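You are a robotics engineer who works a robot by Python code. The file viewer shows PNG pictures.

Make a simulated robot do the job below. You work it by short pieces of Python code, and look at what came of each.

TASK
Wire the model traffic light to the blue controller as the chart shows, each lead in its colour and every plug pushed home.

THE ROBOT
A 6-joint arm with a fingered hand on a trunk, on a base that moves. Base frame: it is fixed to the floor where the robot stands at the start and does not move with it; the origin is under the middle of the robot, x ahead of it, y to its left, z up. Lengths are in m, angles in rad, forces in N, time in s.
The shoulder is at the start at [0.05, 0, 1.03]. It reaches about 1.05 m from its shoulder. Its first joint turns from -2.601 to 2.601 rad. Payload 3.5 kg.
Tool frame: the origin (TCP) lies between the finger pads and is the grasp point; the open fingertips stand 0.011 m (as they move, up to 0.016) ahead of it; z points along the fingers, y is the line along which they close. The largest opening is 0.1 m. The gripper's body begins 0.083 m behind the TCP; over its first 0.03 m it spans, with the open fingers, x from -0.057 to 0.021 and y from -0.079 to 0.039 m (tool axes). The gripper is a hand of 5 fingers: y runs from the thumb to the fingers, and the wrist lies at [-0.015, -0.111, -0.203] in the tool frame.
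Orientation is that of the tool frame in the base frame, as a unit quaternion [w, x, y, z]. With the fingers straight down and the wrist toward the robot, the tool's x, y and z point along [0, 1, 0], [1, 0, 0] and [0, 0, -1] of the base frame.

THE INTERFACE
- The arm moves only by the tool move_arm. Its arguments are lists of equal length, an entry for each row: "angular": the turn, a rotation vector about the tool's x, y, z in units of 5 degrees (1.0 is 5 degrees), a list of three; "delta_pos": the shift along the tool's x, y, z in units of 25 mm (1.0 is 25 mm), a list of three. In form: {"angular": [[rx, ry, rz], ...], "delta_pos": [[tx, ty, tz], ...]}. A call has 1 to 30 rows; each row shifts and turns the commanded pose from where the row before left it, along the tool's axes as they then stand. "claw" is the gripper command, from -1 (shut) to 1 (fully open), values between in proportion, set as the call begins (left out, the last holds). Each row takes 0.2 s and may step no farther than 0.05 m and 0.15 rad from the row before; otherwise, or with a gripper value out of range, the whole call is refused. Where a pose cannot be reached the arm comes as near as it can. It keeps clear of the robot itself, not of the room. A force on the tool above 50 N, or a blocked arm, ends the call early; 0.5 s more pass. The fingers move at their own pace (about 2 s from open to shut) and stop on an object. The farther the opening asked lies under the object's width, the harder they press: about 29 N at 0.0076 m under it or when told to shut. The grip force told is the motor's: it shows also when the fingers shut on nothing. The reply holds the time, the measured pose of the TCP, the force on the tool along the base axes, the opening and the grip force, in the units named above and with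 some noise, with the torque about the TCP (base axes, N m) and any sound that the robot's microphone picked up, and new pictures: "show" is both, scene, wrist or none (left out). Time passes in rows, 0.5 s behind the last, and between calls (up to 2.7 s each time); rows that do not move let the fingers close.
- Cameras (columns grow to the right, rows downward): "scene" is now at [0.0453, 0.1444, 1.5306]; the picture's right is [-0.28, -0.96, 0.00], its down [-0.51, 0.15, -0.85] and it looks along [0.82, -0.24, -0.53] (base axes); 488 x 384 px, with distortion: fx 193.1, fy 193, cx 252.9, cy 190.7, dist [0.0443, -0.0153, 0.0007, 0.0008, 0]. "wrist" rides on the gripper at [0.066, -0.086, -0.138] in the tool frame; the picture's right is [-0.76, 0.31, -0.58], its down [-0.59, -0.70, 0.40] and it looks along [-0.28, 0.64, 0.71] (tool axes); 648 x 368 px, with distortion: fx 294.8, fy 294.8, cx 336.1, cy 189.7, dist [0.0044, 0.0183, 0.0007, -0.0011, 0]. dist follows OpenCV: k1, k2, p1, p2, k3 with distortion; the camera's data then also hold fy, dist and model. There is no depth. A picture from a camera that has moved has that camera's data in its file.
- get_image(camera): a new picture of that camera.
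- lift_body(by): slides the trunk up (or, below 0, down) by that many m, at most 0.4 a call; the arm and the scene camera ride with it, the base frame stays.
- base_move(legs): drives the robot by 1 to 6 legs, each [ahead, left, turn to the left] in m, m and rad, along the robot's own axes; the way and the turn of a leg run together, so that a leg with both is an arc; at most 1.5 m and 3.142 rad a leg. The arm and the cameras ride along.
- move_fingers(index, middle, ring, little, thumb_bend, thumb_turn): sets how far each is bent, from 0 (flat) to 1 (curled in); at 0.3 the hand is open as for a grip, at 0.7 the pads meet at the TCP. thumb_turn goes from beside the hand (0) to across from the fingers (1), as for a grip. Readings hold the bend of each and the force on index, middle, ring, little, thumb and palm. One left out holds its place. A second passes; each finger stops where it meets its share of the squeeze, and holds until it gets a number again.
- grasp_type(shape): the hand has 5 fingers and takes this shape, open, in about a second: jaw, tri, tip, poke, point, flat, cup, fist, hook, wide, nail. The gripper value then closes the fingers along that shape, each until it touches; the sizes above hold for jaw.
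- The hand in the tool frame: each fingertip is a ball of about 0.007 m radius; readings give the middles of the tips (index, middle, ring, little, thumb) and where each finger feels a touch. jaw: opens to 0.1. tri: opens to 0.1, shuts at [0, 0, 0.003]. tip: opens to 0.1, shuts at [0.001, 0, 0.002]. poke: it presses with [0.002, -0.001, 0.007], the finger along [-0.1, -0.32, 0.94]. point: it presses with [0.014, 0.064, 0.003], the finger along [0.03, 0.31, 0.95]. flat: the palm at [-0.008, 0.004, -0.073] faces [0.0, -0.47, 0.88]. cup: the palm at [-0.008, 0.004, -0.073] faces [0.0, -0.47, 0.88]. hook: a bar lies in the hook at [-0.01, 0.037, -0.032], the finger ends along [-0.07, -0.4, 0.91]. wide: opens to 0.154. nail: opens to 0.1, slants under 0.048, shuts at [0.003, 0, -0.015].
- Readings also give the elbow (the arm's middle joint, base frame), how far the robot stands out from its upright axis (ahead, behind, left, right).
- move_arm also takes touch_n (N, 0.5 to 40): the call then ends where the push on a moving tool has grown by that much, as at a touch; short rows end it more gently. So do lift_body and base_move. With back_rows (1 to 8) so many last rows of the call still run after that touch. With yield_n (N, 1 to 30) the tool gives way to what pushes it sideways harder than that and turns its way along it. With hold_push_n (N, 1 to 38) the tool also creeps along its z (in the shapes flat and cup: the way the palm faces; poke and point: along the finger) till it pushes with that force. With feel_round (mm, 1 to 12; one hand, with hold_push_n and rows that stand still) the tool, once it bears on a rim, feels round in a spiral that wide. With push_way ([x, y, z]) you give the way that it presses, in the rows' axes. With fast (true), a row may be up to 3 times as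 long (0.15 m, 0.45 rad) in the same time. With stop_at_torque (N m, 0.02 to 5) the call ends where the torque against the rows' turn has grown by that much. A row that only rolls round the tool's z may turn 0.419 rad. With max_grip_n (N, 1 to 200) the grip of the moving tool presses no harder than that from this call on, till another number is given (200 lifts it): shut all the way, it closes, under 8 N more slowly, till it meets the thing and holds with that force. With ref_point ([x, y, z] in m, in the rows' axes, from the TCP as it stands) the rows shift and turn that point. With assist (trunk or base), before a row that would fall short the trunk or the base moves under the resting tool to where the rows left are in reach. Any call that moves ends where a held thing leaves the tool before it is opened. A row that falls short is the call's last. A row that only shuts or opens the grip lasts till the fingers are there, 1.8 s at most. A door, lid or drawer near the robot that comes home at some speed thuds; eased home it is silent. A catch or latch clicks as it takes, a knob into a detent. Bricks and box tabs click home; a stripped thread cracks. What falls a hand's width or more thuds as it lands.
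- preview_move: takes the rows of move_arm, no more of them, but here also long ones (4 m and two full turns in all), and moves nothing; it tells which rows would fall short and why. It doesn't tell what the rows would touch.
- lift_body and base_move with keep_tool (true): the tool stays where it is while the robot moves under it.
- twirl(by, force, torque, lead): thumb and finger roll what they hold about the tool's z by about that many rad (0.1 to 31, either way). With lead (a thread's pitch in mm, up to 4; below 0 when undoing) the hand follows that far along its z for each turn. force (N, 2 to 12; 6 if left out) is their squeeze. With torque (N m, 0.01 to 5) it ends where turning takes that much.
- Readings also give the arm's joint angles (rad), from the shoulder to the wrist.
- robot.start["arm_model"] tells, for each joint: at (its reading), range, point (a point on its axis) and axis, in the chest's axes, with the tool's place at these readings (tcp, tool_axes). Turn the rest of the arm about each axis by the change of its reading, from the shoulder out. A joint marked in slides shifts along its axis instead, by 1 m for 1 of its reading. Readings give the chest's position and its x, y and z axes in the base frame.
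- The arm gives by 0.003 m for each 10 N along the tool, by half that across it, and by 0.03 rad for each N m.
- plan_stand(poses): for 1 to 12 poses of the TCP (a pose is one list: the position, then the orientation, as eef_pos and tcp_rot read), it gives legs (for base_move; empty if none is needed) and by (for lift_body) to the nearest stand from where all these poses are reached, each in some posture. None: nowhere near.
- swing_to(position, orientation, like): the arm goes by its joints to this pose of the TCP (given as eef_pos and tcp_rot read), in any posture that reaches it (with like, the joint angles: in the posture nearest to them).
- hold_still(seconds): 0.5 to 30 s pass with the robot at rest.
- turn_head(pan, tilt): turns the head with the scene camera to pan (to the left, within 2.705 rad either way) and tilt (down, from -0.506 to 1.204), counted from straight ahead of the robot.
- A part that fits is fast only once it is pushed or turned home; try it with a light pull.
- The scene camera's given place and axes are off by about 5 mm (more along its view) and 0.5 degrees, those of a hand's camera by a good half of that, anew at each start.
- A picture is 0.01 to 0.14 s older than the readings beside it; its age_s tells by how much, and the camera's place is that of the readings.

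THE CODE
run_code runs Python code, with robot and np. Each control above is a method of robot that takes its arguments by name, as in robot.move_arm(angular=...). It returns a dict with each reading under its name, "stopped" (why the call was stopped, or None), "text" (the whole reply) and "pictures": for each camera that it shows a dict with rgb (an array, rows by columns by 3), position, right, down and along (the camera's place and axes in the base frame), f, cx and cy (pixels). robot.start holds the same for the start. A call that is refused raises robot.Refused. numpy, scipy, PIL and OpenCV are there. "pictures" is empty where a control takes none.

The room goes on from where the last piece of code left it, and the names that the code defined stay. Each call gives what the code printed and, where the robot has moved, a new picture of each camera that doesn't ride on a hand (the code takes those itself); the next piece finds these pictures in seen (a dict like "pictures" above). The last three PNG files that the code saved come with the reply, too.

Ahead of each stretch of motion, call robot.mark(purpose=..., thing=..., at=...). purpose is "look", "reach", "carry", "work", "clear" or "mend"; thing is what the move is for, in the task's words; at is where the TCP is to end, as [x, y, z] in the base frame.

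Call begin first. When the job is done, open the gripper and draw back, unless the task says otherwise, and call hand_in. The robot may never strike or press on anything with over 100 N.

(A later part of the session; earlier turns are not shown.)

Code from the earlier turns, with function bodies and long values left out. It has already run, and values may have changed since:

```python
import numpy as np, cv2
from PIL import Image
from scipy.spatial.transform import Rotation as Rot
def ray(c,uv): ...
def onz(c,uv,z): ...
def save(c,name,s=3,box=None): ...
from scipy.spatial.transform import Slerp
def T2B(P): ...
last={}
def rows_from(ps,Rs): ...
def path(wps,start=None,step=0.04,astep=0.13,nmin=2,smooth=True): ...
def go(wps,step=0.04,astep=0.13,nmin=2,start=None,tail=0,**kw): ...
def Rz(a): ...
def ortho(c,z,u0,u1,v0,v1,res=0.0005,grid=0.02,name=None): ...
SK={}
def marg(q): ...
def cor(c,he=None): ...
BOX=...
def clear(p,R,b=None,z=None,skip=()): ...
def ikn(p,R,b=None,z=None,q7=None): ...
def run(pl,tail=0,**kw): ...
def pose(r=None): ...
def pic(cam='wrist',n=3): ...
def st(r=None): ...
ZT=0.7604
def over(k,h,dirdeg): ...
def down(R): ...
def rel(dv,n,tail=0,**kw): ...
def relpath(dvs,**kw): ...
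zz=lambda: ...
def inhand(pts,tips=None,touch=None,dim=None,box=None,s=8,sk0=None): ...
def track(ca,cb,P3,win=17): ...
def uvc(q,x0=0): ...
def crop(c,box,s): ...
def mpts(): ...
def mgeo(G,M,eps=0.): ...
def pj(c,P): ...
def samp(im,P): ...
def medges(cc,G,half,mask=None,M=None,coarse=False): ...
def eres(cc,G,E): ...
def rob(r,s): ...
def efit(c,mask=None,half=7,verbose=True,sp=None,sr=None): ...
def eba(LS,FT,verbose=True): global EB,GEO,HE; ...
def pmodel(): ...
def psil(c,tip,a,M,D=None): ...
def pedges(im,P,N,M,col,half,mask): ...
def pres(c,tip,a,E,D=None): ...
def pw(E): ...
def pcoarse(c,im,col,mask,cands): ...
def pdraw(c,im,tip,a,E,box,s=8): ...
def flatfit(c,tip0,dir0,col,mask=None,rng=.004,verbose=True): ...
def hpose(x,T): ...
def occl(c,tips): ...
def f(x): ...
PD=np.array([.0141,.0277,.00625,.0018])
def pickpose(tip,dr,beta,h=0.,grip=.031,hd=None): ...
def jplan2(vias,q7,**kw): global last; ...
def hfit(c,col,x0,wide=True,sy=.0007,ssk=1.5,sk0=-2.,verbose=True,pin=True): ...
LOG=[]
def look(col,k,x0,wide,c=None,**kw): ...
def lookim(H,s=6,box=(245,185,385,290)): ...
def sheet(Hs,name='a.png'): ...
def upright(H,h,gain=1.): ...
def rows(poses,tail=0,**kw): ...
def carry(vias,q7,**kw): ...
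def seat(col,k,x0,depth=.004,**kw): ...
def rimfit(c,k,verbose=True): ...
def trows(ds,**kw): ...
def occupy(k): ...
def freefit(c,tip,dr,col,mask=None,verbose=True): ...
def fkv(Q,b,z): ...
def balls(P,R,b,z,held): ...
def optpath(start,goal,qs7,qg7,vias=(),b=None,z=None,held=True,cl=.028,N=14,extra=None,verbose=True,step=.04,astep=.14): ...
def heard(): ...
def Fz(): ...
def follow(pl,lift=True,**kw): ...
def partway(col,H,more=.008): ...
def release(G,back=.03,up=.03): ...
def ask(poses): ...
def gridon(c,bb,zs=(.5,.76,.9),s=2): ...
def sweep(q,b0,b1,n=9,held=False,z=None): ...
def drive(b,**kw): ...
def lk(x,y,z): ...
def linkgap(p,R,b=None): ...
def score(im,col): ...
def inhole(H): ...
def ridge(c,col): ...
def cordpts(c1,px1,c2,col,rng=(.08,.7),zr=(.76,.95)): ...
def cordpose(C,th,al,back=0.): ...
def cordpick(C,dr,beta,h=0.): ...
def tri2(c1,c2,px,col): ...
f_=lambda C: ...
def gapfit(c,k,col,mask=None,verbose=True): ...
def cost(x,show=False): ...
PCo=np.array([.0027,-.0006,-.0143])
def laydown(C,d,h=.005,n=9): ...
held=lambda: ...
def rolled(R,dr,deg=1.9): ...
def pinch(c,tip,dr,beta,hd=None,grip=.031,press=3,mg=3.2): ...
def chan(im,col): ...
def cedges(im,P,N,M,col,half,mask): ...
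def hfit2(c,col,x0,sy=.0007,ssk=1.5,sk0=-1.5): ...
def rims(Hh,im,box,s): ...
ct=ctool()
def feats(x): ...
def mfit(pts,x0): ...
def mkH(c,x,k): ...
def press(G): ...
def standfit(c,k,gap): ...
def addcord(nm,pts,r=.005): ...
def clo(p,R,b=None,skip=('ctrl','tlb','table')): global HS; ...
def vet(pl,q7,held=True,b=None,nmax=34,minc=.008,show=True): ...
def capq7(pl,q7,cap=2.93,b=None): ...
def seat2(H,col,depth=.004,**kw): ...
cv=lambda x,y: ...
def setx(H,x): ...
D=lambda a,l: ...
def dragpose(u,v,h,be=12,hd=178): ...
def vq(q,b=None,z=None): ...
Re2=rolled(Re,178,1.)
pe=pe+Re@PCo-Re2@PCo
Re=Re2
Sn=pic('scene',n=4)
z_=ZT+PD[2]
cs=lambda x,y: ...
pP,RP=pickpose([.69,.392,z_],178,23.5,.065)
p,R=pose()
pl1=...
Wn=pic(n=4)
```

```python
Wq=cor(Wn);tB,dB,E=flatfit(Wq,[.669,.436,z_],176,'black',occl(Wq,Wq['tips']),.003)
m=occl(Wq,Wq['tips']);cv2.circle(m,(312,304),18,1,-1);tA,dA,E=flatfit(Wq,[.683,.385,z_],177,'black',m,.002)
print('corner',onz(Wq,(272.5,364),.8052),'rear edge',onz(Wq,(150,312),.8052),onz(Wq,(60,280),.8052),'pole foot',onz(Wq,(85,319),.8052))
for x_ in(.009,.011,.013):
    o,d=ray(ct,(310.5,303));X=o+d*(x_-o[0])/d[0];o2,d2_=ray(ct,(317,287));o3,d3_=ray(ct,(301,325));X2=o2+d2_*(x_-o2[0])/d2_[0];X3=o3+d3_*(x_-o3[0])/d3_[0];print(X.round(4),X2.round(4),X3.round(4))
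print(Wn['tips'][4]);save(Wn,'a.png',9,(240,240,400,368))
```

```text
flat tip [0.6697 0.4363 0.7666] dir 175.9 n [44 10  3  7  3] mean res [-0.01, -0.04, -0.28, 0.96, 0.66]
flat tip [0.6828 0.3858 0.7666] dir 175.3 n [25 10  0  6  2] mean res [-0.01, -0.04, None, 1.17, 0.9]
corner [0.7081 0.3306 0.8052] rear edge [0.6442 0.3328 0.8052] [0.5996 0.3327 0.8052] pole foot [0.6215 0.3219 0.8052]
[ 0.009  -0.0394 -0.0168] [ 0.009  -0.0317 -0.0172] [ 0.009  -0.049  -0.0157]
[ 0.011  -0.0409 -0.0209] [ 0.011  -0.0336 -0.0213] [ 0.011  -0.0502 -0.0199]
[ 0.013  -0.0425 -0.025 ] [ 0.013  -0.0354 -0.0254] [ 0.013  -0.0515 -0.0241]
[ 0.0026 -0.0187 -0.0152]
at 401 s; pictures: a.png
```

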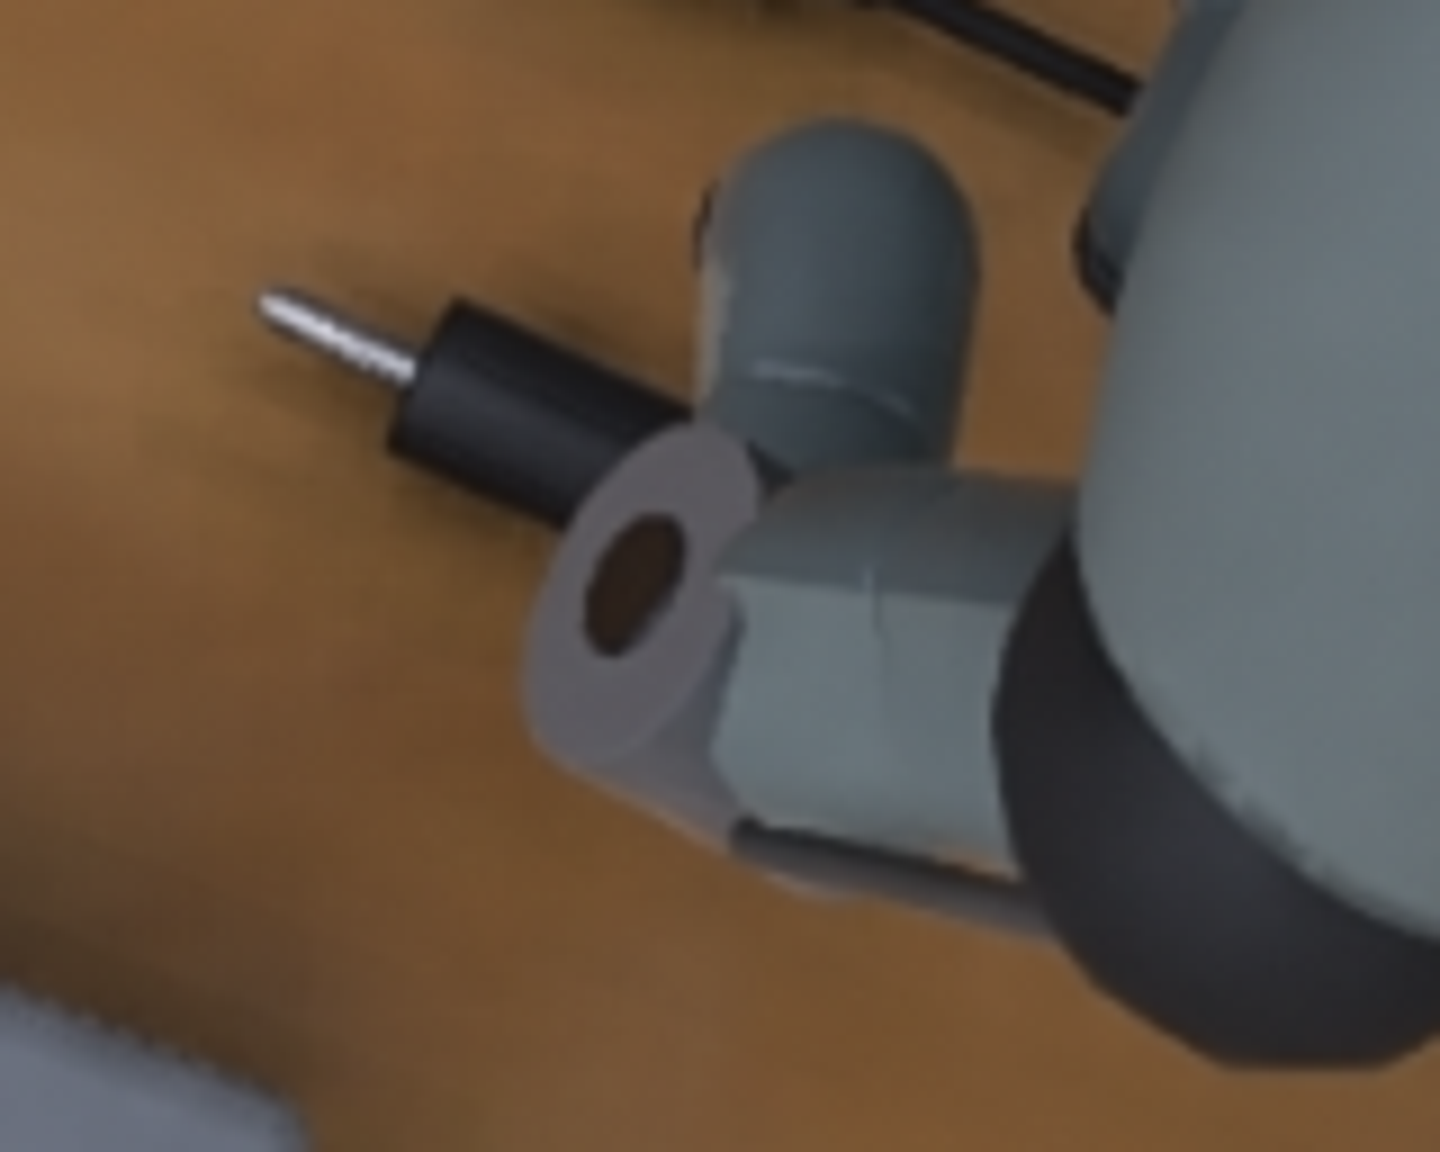

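```python
BOX['tlb']=([.5365,.232,.7],[.7085,.332,.8055])
hdA=dA+4;tAo=tA+np.array([.0005,.002,0]);pP,RP=pickpose(tAo,dA,23.5,.014,hd=hdA);print(clo(pP-[0,0,.014],RP,skip=('table',))[:3])
p0,R0=Wq['pose'];go([(pP+[0,0,.028],RP),(pP,RP)],start=(p0,R0),step=.014,claw=-.6);st()
Wa=cor(pic(n=4));t_,d_,E=flatfit(Wa,tA,dA,'black',occl(Wa,Wa['tips']),.003)
Image.fromarray(pdraw(Wa,np.clip(Wa['rgb']*1.5,0,255).astype(np.uint8),t_,Rz(d_)@[1.,0,0],E,(245,185,385,290),8)).save('a.png');save(Wa,'b.png',2)
```

```text
[(0.001, 'tlb', 'thumb'), (0.048, 'head', 'cam'), (0.05, 'gG_1', 'cam')]
stop None t 402.0 p [0.7111 0.3874 0.7671] rd [-0.6 -1.4  0.4] F [-0.8  0.2 -0.3] w 0.0196 gf 0.0 ff [0.1, 0.0, 0.1, 0.1, 0.0, 0.0] q [0.089, 1.662, 0.0, 0.124, 0.436, -1.031, -0.033]
flat tip [0.6842 0.3861 0.7666] dir 175.2 n [29 10  2  0  0] mean res [0.03, 0.04, 0.63, None, None]
at 402 s; pictures: scene, a.png, b.png
```

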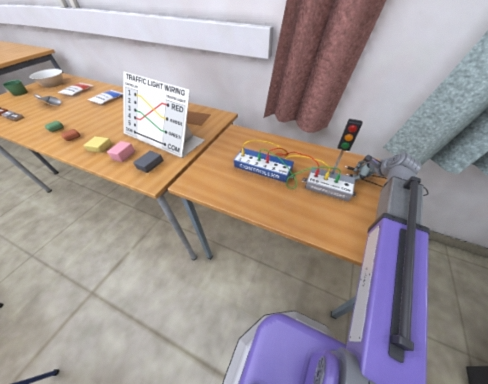

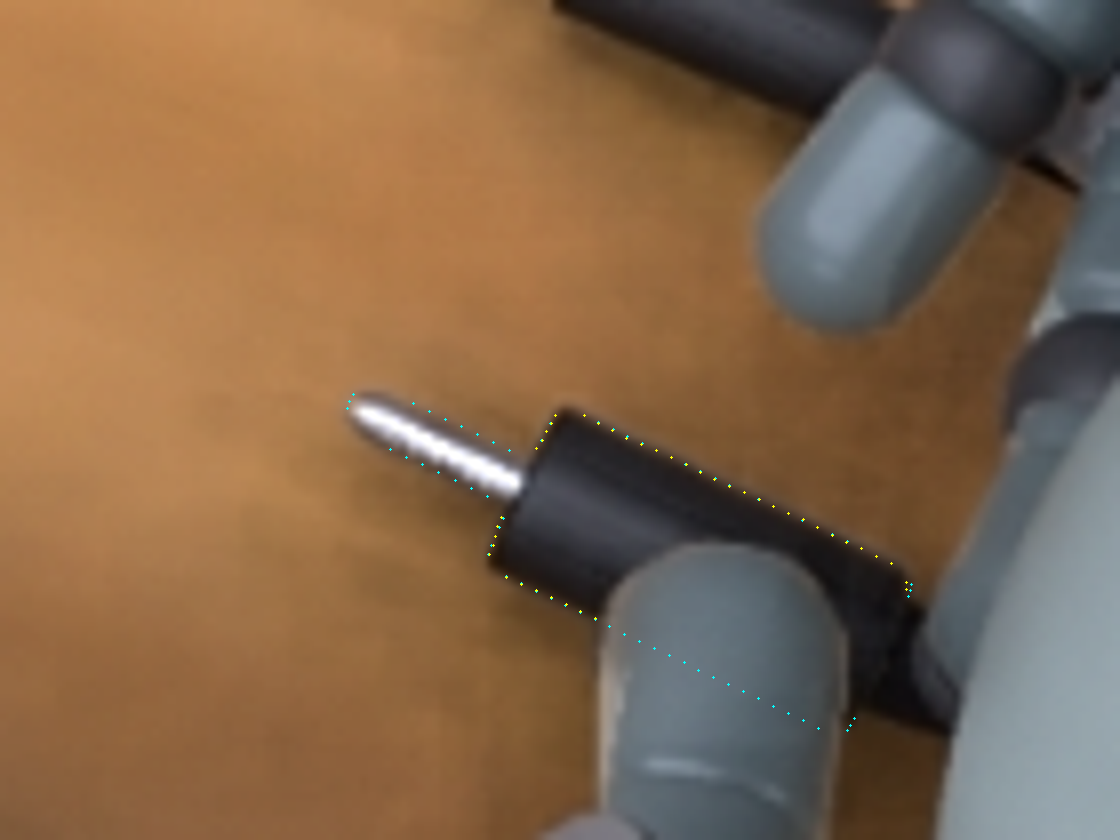

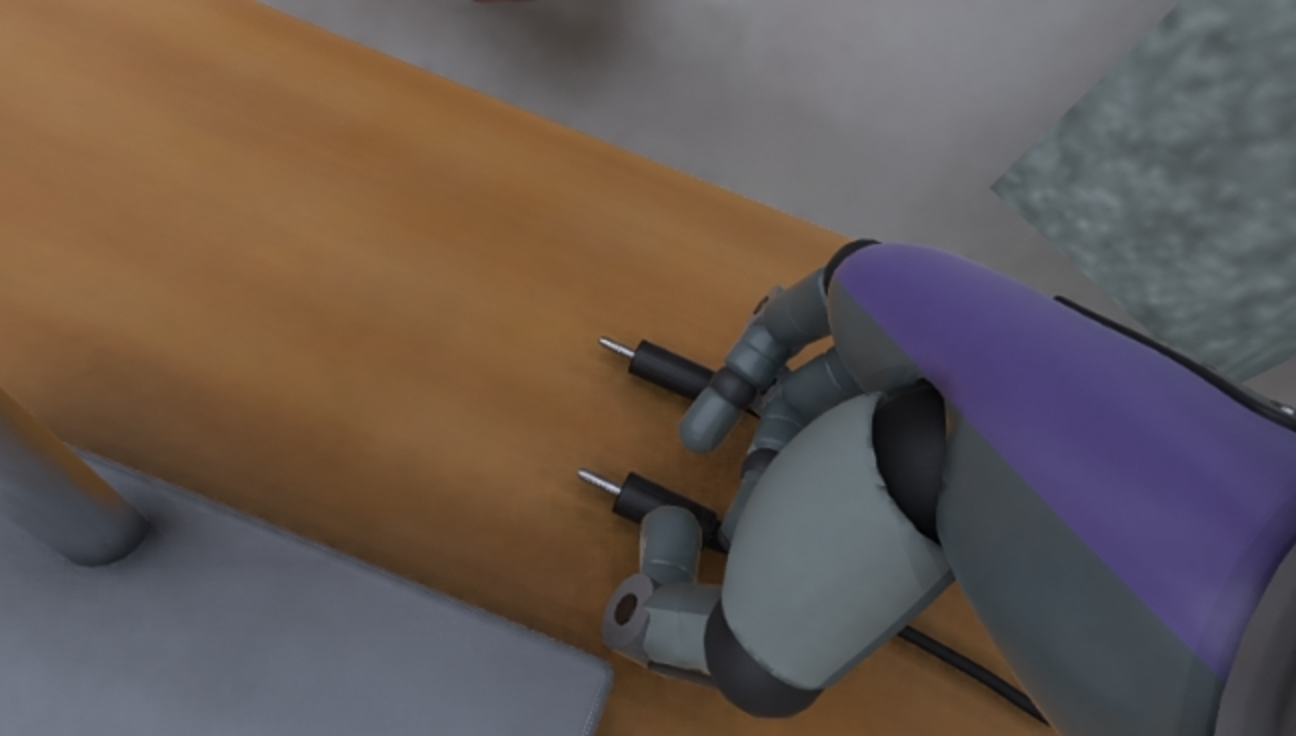

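```python
t2=t_+np.array([.0003,.0015,0]);d2=d_;hdA=d_+3
tg1=over('COMt',.016,120);pS,RS=pickpose(t2,d2,23.5,.014,hd=hdA);qs=ikn(pS,RS);qg=ikn(*tg1,q7=-2.8);print(qs.round(2),qg.round(2))
vs=[vq([.2,1.78,0,.11,.55,-1.1,-.6]),vq([.3,1.78,0,.07,.9,-1.1,-1.6])]
plA=optpath((pS,RS),tg1,qs[6],qg[6],vias=vs,verbose=2,cl=.022,astep=.165,step=.045);ok=vet(plA,qs[6],nmax=27,minc=.01)
def prevpl(pl):
    p,R=pose();ang,dp=rows_from(np.vstack([p,pl[0]]),np.concatenate([[R],pl[1]]));r=robot.preview_move(angular=ang,delta_pos=dp);print(r['text'][:700])
prevpl(plA)
```

```text
[ 0.09  1.66  0.    0.12  0.42 -1.03 -0.01] [ 0.22  1.66  0.    0.05  1.27 -1.45 -2.75]
opt rows 16 margin 0.172 clear [('table', 0.013, 0), ('tlb', 0.005, 0), ('pole', 0.054, 11), ('head', 0.042, 0), ('plugAMB', 0.053, 16), ('yA_0', 0.053, 16), ('yA_1', 0.059, 16), ('plugGRN', 0.02, 16), ('gG_0', 0.017, 16), ('gG_1', 0.015, 16), ('gG_2', 0.036, 16)]
   [0.683 0.386 0.781] [-1.   -0.    0.03] [0.8  0.27 0.95] [ 0.09  1.66  0.12  0.42 -1.03 -0.01]
   [0.699 0.382 0.796] [-0.98 -0.16 -0.09] [0.82 0.26 0.96] [ 0.12  1.68  0.12  0.51 -1.   -0.3 ]
   [0.708 0.368 0.811] [-0.91 -0.33 -0.27] [0.83 0.24 0.97] [ 0.15  1.7   0.1   0.64 -0.96 -0.69]
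   [0.712 0.351 0.822] [-0.77 -0.43 -0.47] [0.84 0.22 0.97] [ 0.17  1.71  0.08  0.79 -0.96 -1.08]
   [0.715 0.335 0.83 ] [-0.61 -0.45 -0.66] [0.85 0.2  0.97] [ 0.19  1.71  0.07  0.95 -0.99 -1.48]
   [0.717 0.318 0.835] [-0.43 -0.39 -0.82] [0.86 0.19 0.96] [ 0.22  1.7   0.05  1.09 -1.06 -1.86]
   [0.715 0.3   0.836] [-0.25 -0.26 -0.93] [0.87 0.17 0.95] [ 0.24  1.69  0.04  1.21 -1.17 -2.23]
   [0.706 0.283 0.834] [-0.1  -0.11 -0.99] [0.88 0.17 0.95] [ 0.26  1.68  0.04  1.28 -1.34 -2.54]
   [0.682 0.277 0.821] [ 0.  0. -1.] [0.86 0.18 0.94] [ 0.22  1.66  0.05  1.27 -1.45 -2.75]
vet True rows 16 margin 0.172 jump 0.2 bad []
every row is in reach
fingertips at the last pose, as now bent (base frame): [[1.394, -0.395, 0.855], [1.419, -0.415, 0.872], [1.423, -0.419, 0.889], [1.422, -0.423, 0.901], [1.427, -0.405, 0.855]]
at 402 s; pictures: scene
```

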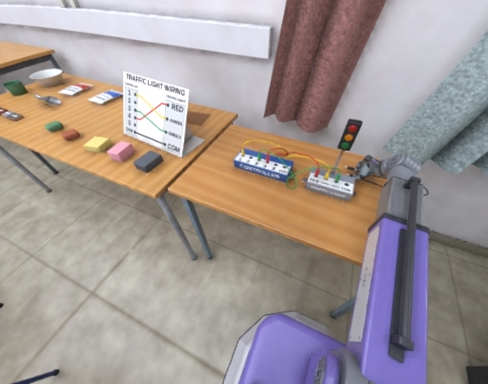

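```python
assert ok;n0=len(LOG);G=None;H=None
if pinch(Wa,t2,d2,23.5,hd=hdA,mg=3.5,press=3):
    robot.mark(purpose='carry',thing="black plug to the light's socket COM",at=T2B(tg1[0]).tolist())
    follow(plA,fast=True);st()
    if held(): H=look('black','COMt',[.031,.004,.0008,70,-1],True,sk0=-1)
if H: Image.fromarray(rims(H,np.clip(H['im']*1.5,0,255).astype(np.uint8),(255,190,375,275),12)).save('a.png');save(H['c'],'b.png',2)
else: save(pic(n=1),'b.png',2)
```

```text
stop None t 403.1 p [0.7114 0.3854 0.7551] rd [-0.  -0.8 -0.4] F [1.1 0.1 0. ] w 0.0196 gf 0.0 ff [0.0, 0.0, 0.0, 0.1, 0.6, 0.0] q [0.089, 1.639, 0.0, 0.117, 0.443, -0.986, -0.045]
stop None t 403.8 p [0.7124 0.3852 0.7529] rd [ 1.1 -0.1  2.1] F [-0.2 -0.2  2. ] w 0.02 gf 0.0 ff [1.2, 0.1, 0.1, 0.0, 0.4, 0.0] q [0.091, 1.637, 0.0, 0.117, 0.443, -0.986, -0.047]
stop None t 405.2 p [0.7127 0.3838 0.7522] rd [0.8 0.6 2.1] F [ 0.7 -1.1  2.3] w 0.0081 gf 3.1 ff [4.1, 0.1, 0.1, 0.1, 5.6, 0.0] q [0.091, 1.635, 0.0, 0.115, 0.443, -0.986, -0.047]
stop None t 409.4 p [0.6748 0.2894 0.8521] rd [ 0.2 -1.4 -1. ] F [ 0.1  0.4 -0.4] w 0.0077 gf 3.0 ff [2.6, 0.0, 0.0, 0.1, 2.8, 0.0] q [0.218, 1.656, 0.0, 0.045, 1.276, -1.445, -2.754]
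hfit tip [31.9  0.4 -1.7] grip,out,side [31.3  4.6  1.9] al,sk [72.7  0.7] n [20 10  6 14  3] res [0.05, 0.02, 0.02, 0.28, -0.12] inl 1.0
efit n 250 inl 0.9 med 0.13 tcp shift [-0.5 -0.2 -0.5] rot [ 0.2 -1.2 -1.1]
  t 409.4 tip-socket [-2.6 -0.6 17.5] axis [ 0.    -0.091 -0.996] tilt 5.2 ok True w 0.0077 ff [2.6, 0.0, 0.0, 0.1, 2.8, 0.0] F [ 0.1  0.4 -0.4] stop None []
at 409 s; pictures: scene, a.png, b.png
```

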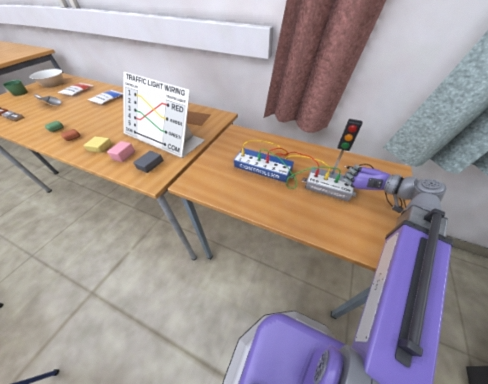

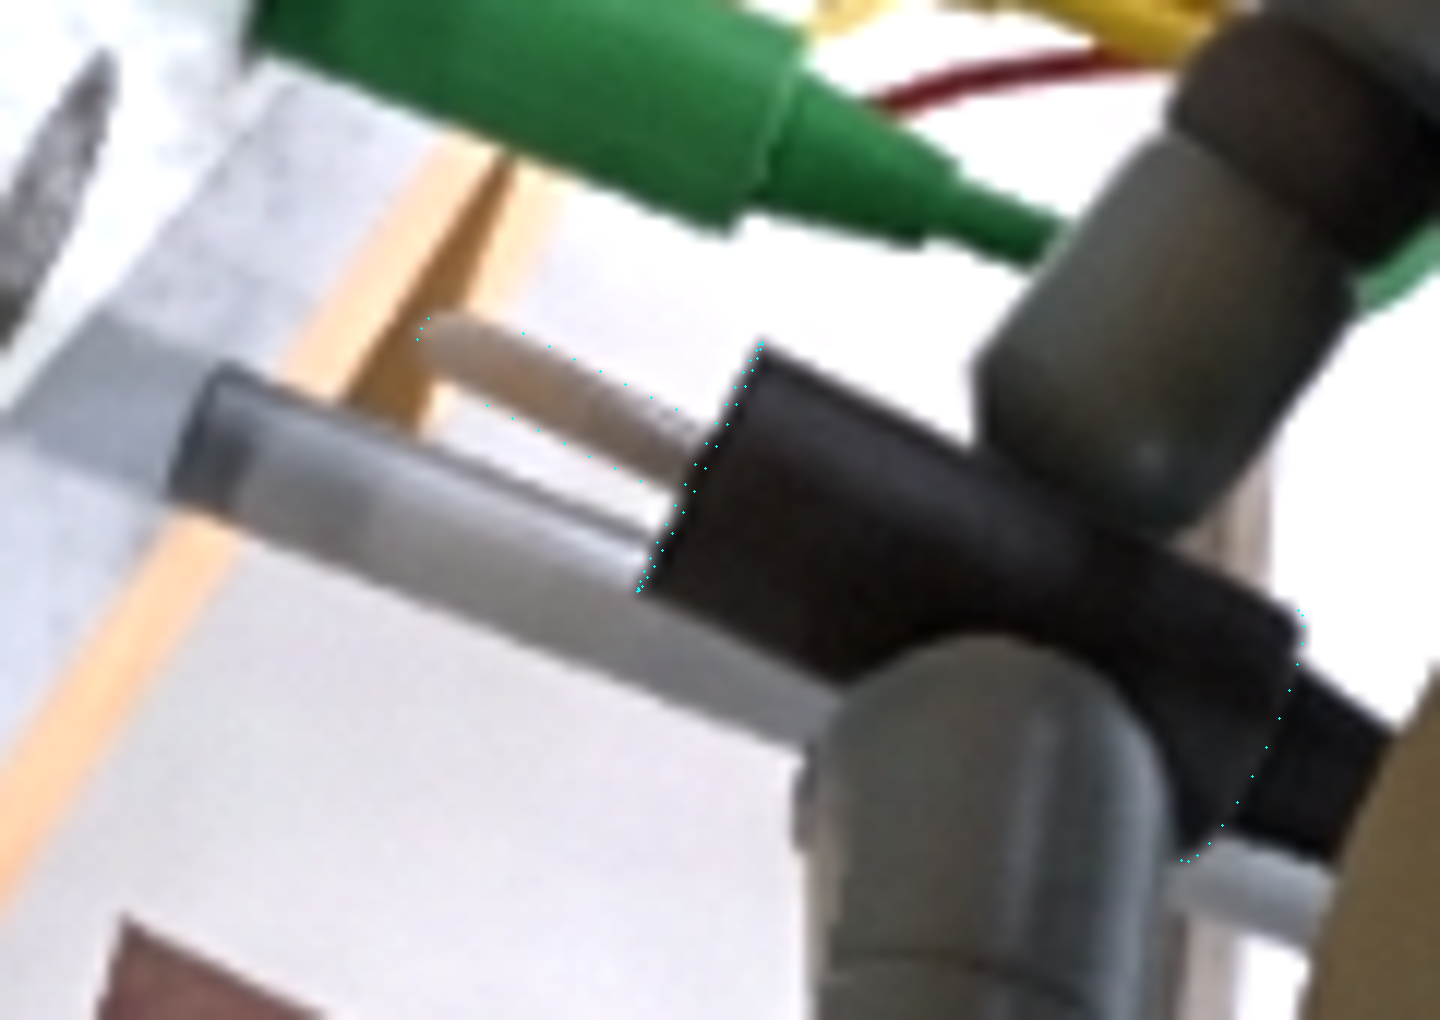

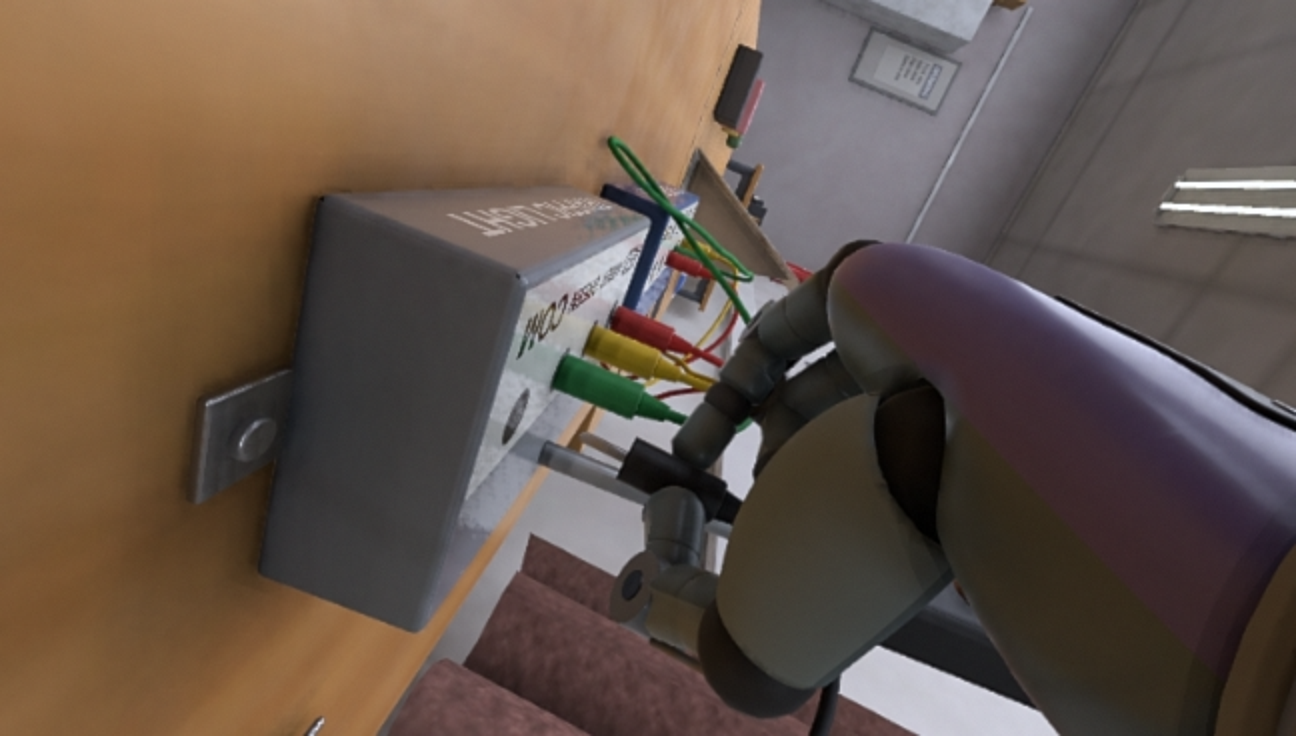

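```python
Wgl=H['c'];p,R=upright(H,-.012,.85);q=ikn(p,R,q7=-2.8);print(q.round(2),clo(p,R,skip=())[:3]);assert q[6]>-2.97
x_=H['x'];p,R=upright(H,.004,.85);go([(p+[0,0,.005],R),(p,R)],start=(H['p'],H['R']),step=.007,astep=.08)
H=look('black','COMt',x_,False,sk0=0);G=None
if H['inl']>.8 and np.hypot(*H['off'][:2])<.0025 and H['tilt']<4 and .002<H['off'][2]<.007:
    p,R=upright(H,0,0);h=H['off'][2];depth=.0042;zs=np.r_[h-.0005,np.arange(h-.0017,-depth,-.0012),-depth];x_=H['x']
    rows([(H['p'],H['R'])]+[(p+[0,0,z_],R) for z_ in zs],touch_n=3.5)
    H=look('black','COMt',x_,False,pin=False,sk0=0)
    if not last['stopped'] and abs(H['x'][0]-x_[0])<.0012 and H['off'][2]<-.002 and H['tilt']<5:
        H['off'][2]=np.clip(H['off'][2],-.0046,-.0036);G=partway('black',H,.0082)
sheet(LOG[n0+1:]);save(pic(n=1),'b.png',2)
```

```text
[ 0.23  1.59  0.    0.04  1.31 -1.41 -2.89] [(0.011, 'tlb', 'idx'), (0.013, 'plugGRN', 'idx'), (0.016, 'gG_0', 'idx')]
hfit tip [31.9  0.9 -1.3] grip,out,side [30.9  5.8  1.9] al,sk [73.6  0.9] n [20 10  5 14  3] res [0.06, 0.02, -0.02, 0.33, 0.01] inl 1.0
efit n 253 inl 0.71 med 0.27 tcp shift [-0.3  0.4 -1.5] rot [-1.2 -1.7 -2.8]
  t 410.3 tip-socket [0.4 0.1 3.9] axis [ 0.006 -0.032 -0.999] tilt 1.9 ok False w 0.0077 ff [2.7, 0.0, 0.1, 0.0, 2.7, 0.0] F [ 0.5 -0.3  0.3] stop None []
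hfit tip [31.5  1.1 -1.7] grip,out,side [31.3  5.   2.2] al,sk [73.6  1.5] n [21 10  6  0  0] res [0.03, -0.01, 0.02, None, None] inl 1.0
efit n 245 inl 0.72 med 0.27 tcp shift [ 0.6  1.1 -0.7] rot [-1.2 -1.2 -8. ]
  t 412.4 tip-socket [-0.8  1.  -2.8] axis [-0.002 -0.038 -0.999] tilt 2.2 ok False w 0.0077 ff [2.9, 0.0, 0.1, 0.0, 3.0, 0.1] F [-0.5 -0.5  2. ] stop None []
stop None t 413.7 p [0.6783 0.287  0.8273] rd [-0.7  1.1 -3.5] F [0.4 0.3 5.3] w 0.0061 gf 6.8 ff [6.4, 0.0, 0.0, 0.0, 7.0, 0.0] q [0.225, 1.592, 0.0, 0.037, 1.309, -1.414, -2.889]
hfit tip [37.4  1.2 -4. ] grip,out,side [36.8  0.1  1.1] al,sk [73.5  0.9] n [44 10  6  0  0] res [-0.01, 0.01, 0.04, None, None] inl 1.0
  gap 2.9 dz 3.8 xy [-1.9  0.1] axis [ 0.005 -0.033 -0.999]
at 415 s; pictures: scene, a.png, b.png
```

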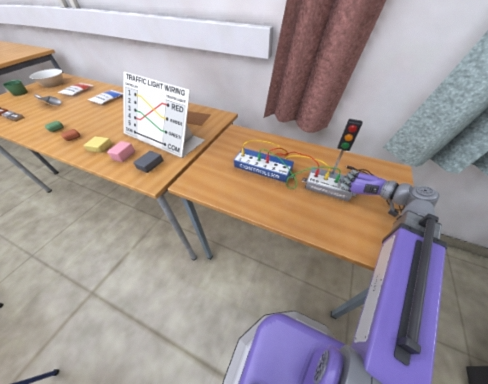

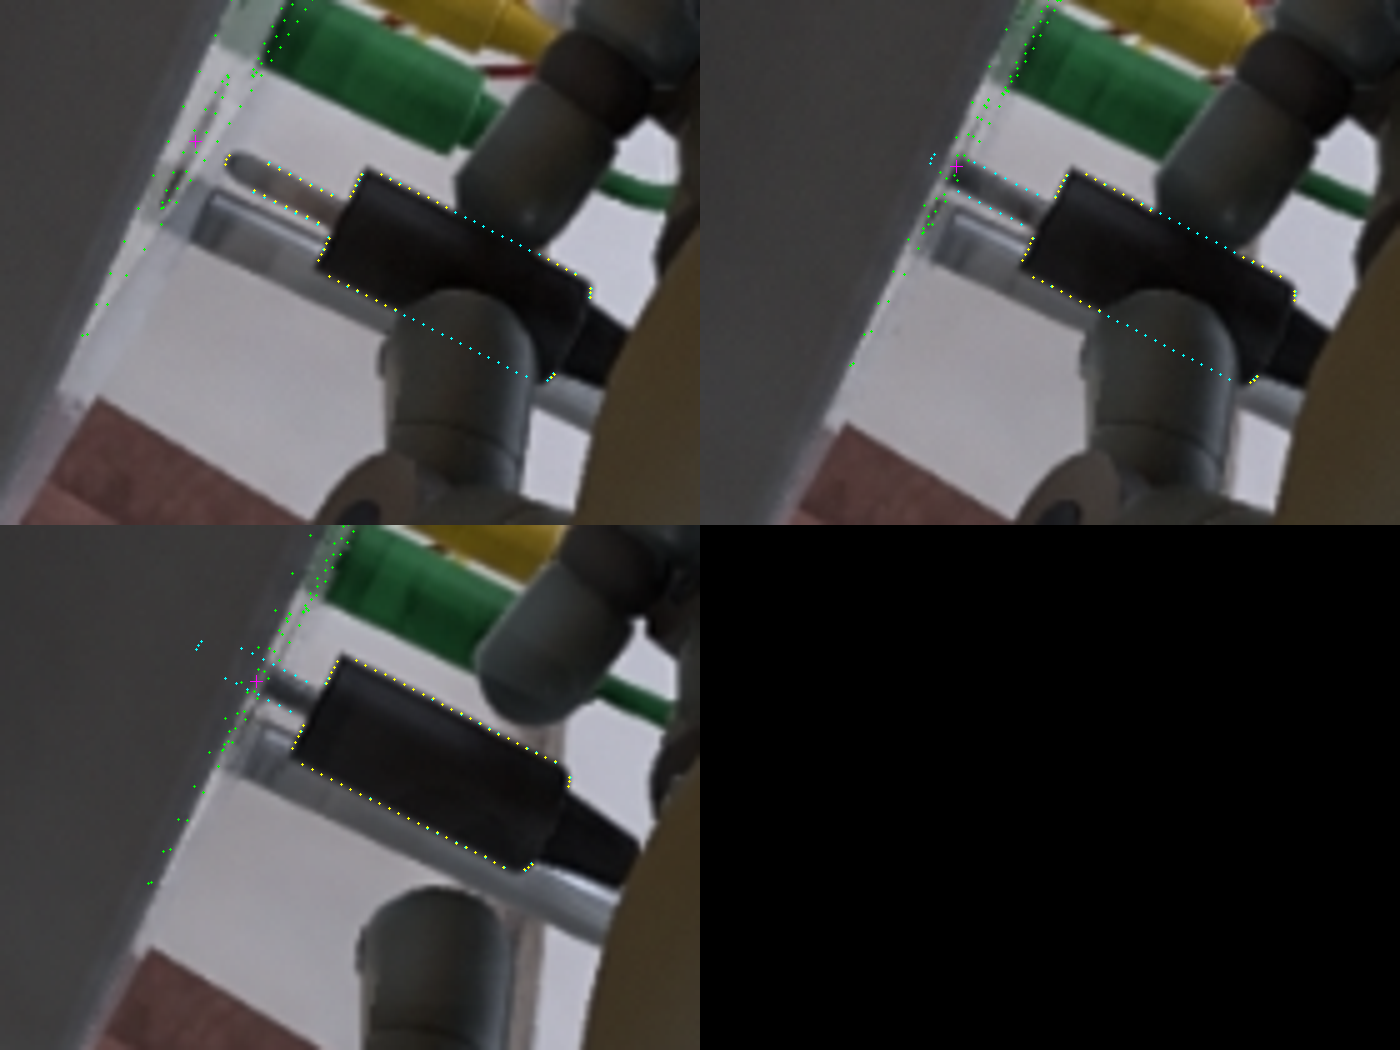

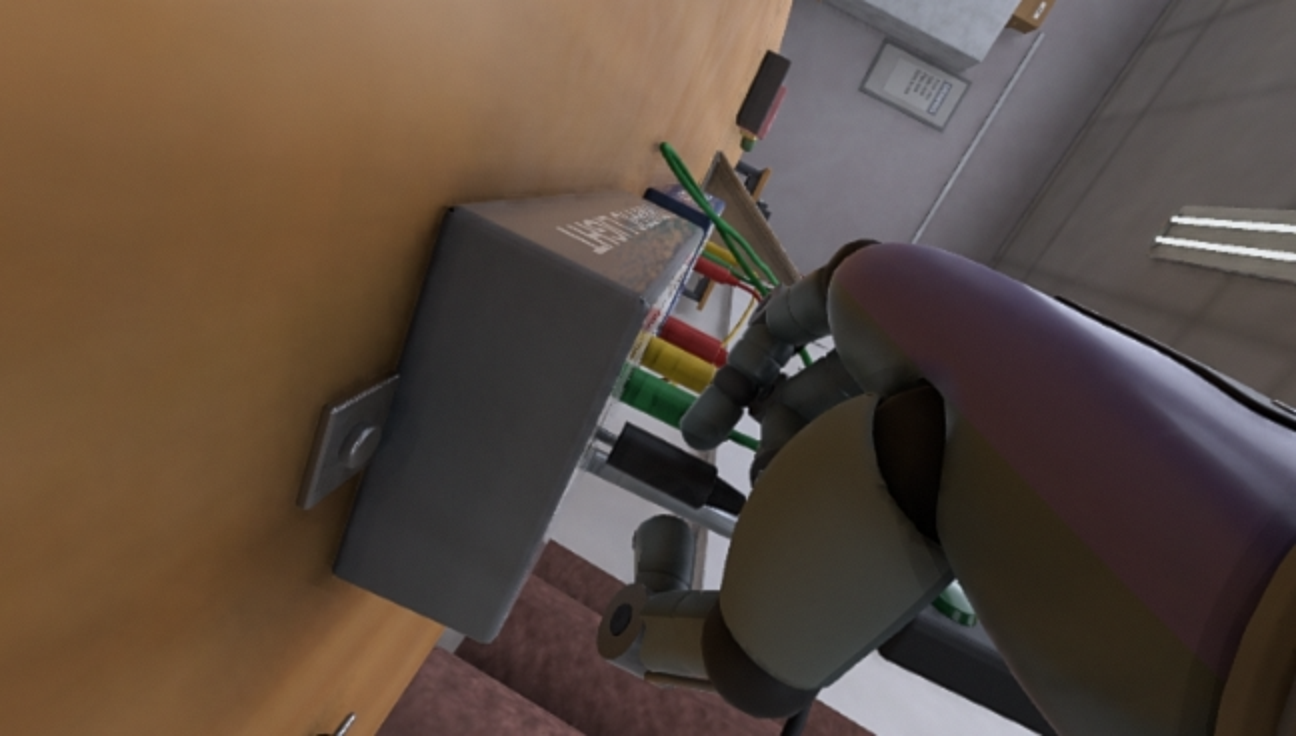

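```python
G['gap']=.0058;print(press(G))
ims=[crop(dict(rgb=np.clip(G[k_]['rgb']*1.4,0,255).astype(np.uint8)),(270,170,390,290),6) for k_ in('c1','c2') if k_ in G]
Image.fromarray(np.hstack(ims)).save('a.png');Sn=pic('scene',n=4);save(Sn,'b.png',9,(300,130,440,240))
```

```text
stop None t 416.7 p [0.6739 0.2915 0.8322] rd [ 1.5 -0.5 -2.4] F [-0.2 -0.1  0.2] w 0.0056 gf 18.6 ff [17.5, 0.0, 0.0, 0.1, 17.3, 0.1] q [0.22, 1.604, 0.0, 0.04, 1.307, -1.412, -2.875]
stop None t 418.5 p [0.6737 0.2911 0.8245] rd [ 1.7 -1.  -1.7] F [ 0.5  0.7 10.9] w 0.0055 gf 18.0 ff [18.8, 0.1, 0.1, 0.0, 19.4, 0.0] q [0.22, 1.588, 0.0, 0.038, 1.309, -1.407, -2.887]
    ['heard: snap']
stop None t 419.6 p [0.6739 0.2925 0.8288] rd [ 0.6 -0.3 -2.6] F [ 0.4 -0.9 -2.4] w 0.0055 gf 18.2 ff [17.2, 0.0, 0.1, 0.1, 17.1, 0.0] q [0.22, 1.597, 0.0, 0.04, 1.309, -1.407, -2.883]
True
at 420 s; pictures: scene, a.png, b.png
```

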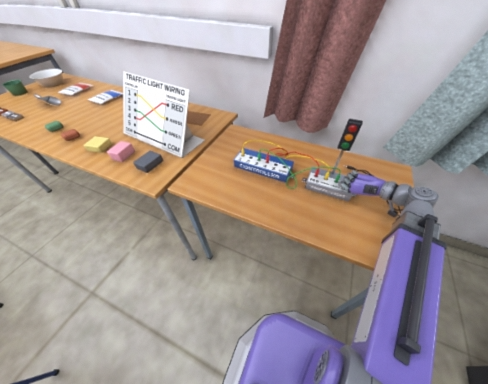

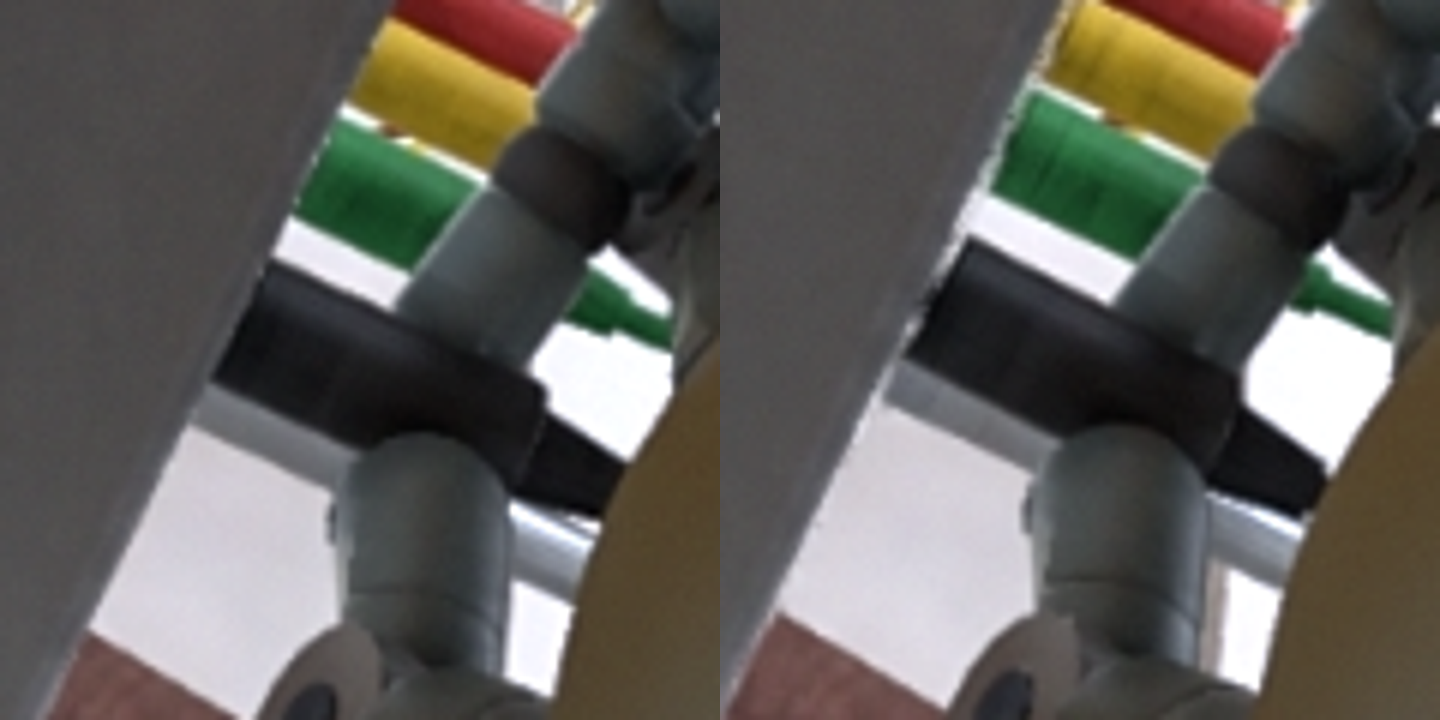

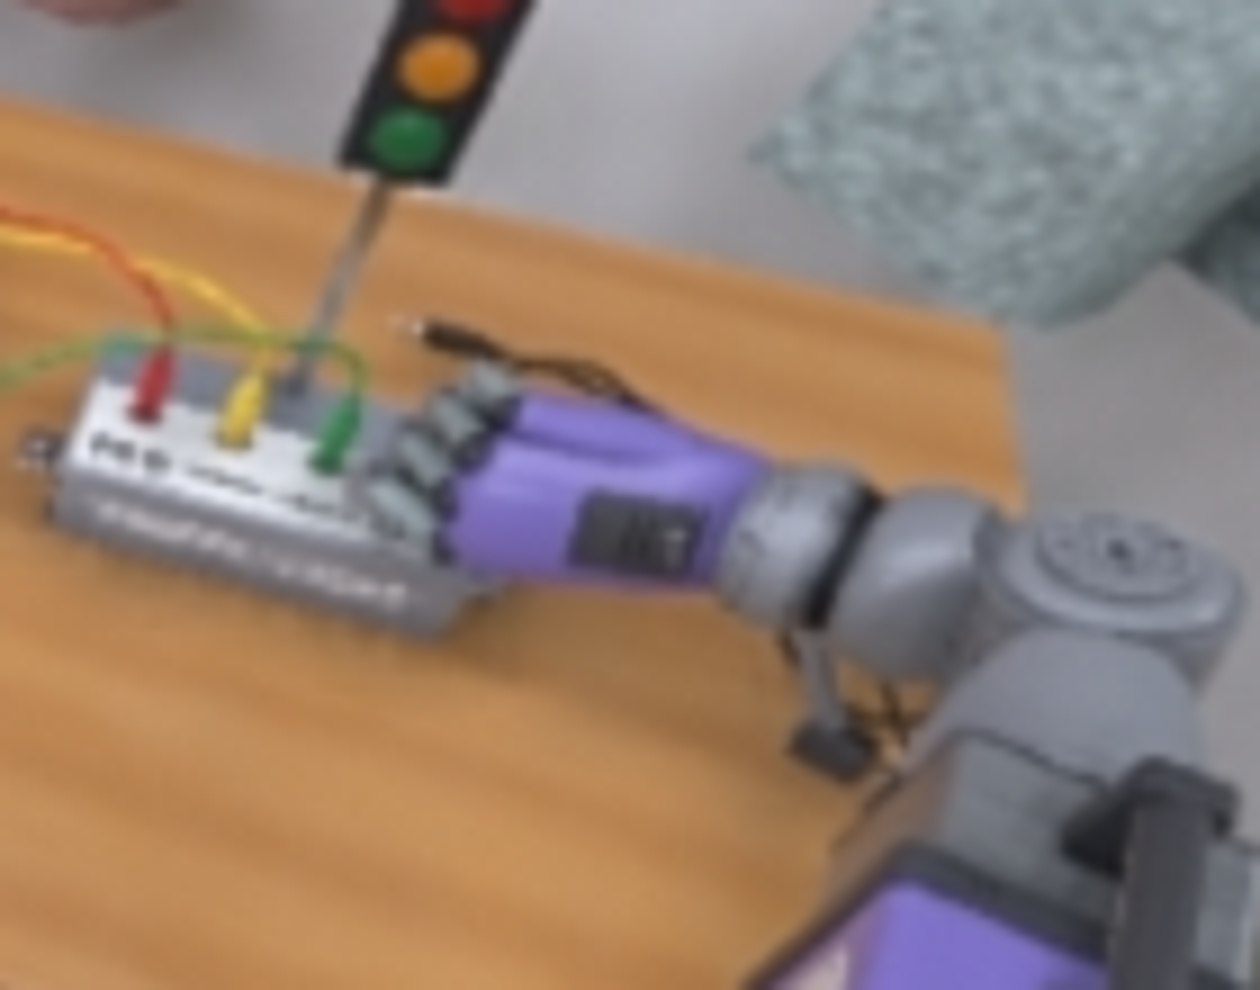

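```python
ortho(Sn,ZT+.003,.62,1.0,.12,.5,res=.0005,grid=.04,name='a.png');p,R=pose();print('cam',p+R@ct['position'],pj(Sn,[p+R@ct['position']]));save(G['c2'],'b.png',2)
```

```text
cam [0.8216 0.2031 0.8084] [[386.8433 210.6137]]
at 420 s; pictures: a.png, b.png
```

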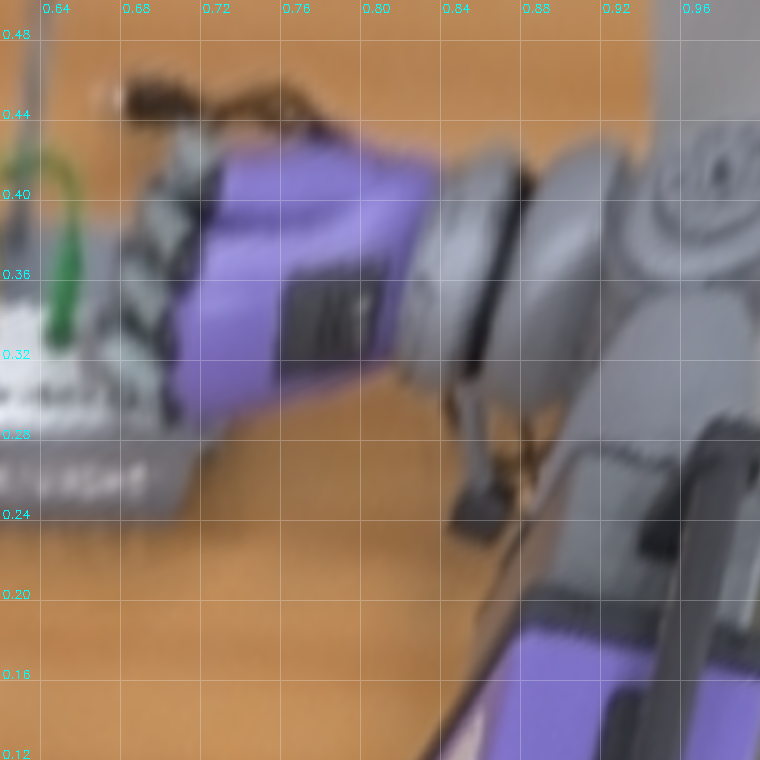

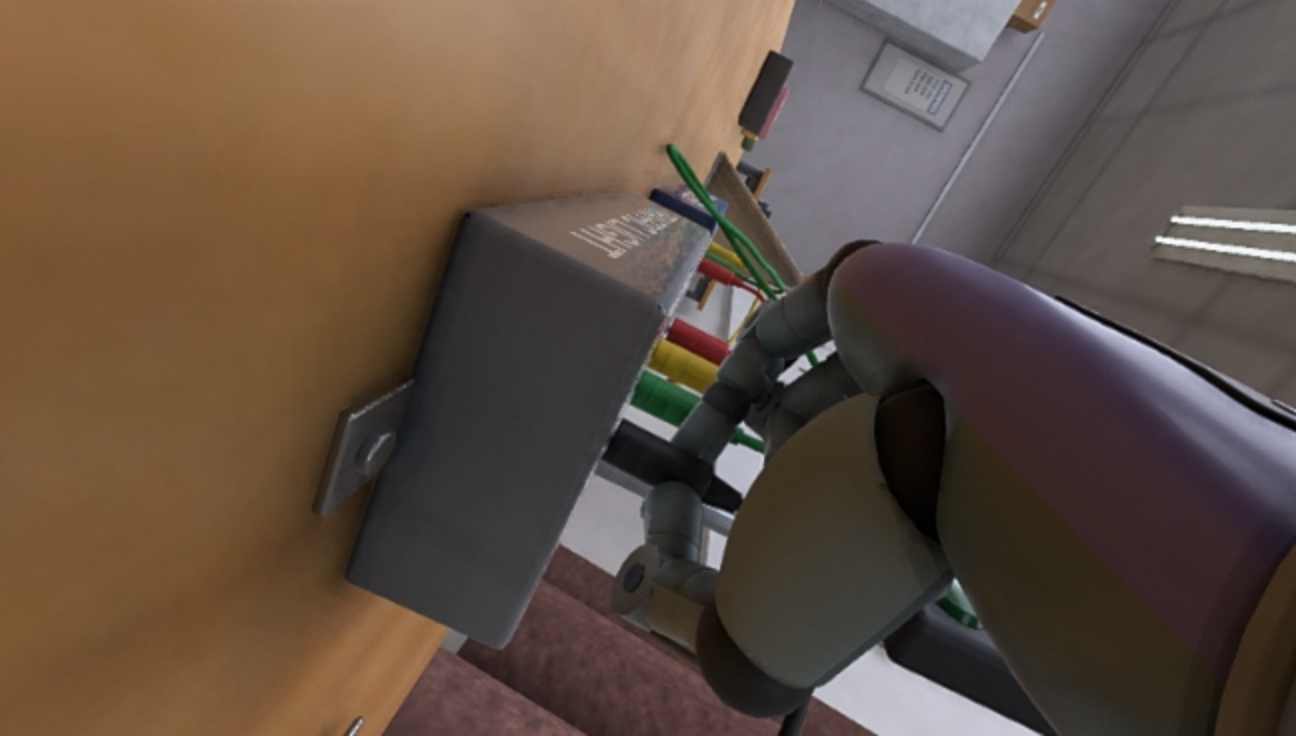

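```python
p,R=pose();W_=[p,p]
for a,l,dz_ in((297,.008,.001),(290,.016,.003),(275,.02,.010),(272,.018,.018)): W_.append(W_[-1]+D(a,l)+[0,0,dz_])
occupy('COMt');print([clo(w,R,skip=('table','tlb'))[:2] for w in W_[2:]],[round(marg(ikn(w,R,q7=-2.8)),3) for w in W_])
```

```text
[[(0.003, 'plugCOMt', 'mid'), (0.014, 'plugGRN', 'idx')], [(0.012, 'plugCOMt', 'thumb'), (0.027, 'plugGRN', 'idx')], [(0.024, 'plugCOMt', 'thumb'), (0.042, 'gG_1', 'idx')], [(0.044, 'plugCOMt', 'thumb'), (0.053, 'gG_1', 'idx')]] [np.float64(0.124), np.float64(0.124), np.float64(0.124), np.float64(0.112), np.float64(0.02), np.float64(-0.058)]
at 420 s; pictures: none, as the robot has not moved
```

```python
C0=p+R@PCo;PS=[]
for w,y_ in zip(W_,(0,0,1,4,9,14)):
    R_=Rz(y_)@R;PS.append((w+R@PCo-R_@PCo,R_))
print([clo(*x,skip=('table','tlb'))[:2] for x in PS[2:]],[ikn(*x,q7=-2.8)[3:].round(2).tolist() for x in PS],[(x[0]+x[1]@ct['position']).round(3).tolist() for x in PS])
assert min(marg(ikn(*x,q7=-2.8)) for x in PS)>.03 and min(clo(*x,skip=('table','tlb','plugCOMt'))[0][0] for x in PS)>.008
robot.mark(purpose='clear',thing="black plug in the light's socket COM",at=T2B(PS[-1][0]).tolist())
r=rows(PS,claw=-.56);st()
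Wn=pic(n=3);save(Wn,'a.png',2);Sn=pic('scene',n=5);save(Sn,'b.png',9,(300,130,440,240))
```

```text
[[(0.003, 'plugCOMt', 'mid'), (0.014, 'plugGRN', 'idx')], [(0.011, 'plugCOMt', 'thumb'), (0.029, 'gG_0', 'idx')], [(0.021, 'plugCOMt', 'thumb'), (0.045, 'gG_1', 'idx')], [(0.04, 'plugCOMt', 'thumb'), (0.058, 'gG_1', 'idx')]] [[0.04, 1.31, -1.41, -2.88], [0.04, 1.31, -1.41, -2.88], [0.04, 1.31, -1.44, -2.88], [0.04, 1.31, -1.51, -2.9], [0.04, 1.32, -1.62, -2.9], [0.04, 1.32, -1.72, -2.9]] [[0.822, 0.203, 0.808], [0.822, 0.203, 0.808], [0.827, 0.198, 0.809], [0.836, 0.191, 0.812], [0.843, 0.184, 0.822], [0.848, 0.179, 0.84]]
Traceback (most recent call last):
  File "code230", line 5, in <module>
    assert min(marg(ikn(*x,q7=-2.8)) for x in PS)>.03 and min(clo(*x,skip=('table','tlb','plugCOMt'))[0][0] for x in PS)>.008
           ^^^^^^^^^^^^^^^^^^^^^^^^^^^^^^^^^^^^^^^^^^^^^^^^^^^^^^^^^^^^^^^^^^^^^^^^^^^^^^^^^^^^^^^^^^^^^^^^^^^^^^^^^^^^^^^^^^
AssertionError
at 420 s; pictures: none, as the robot has not moved
```

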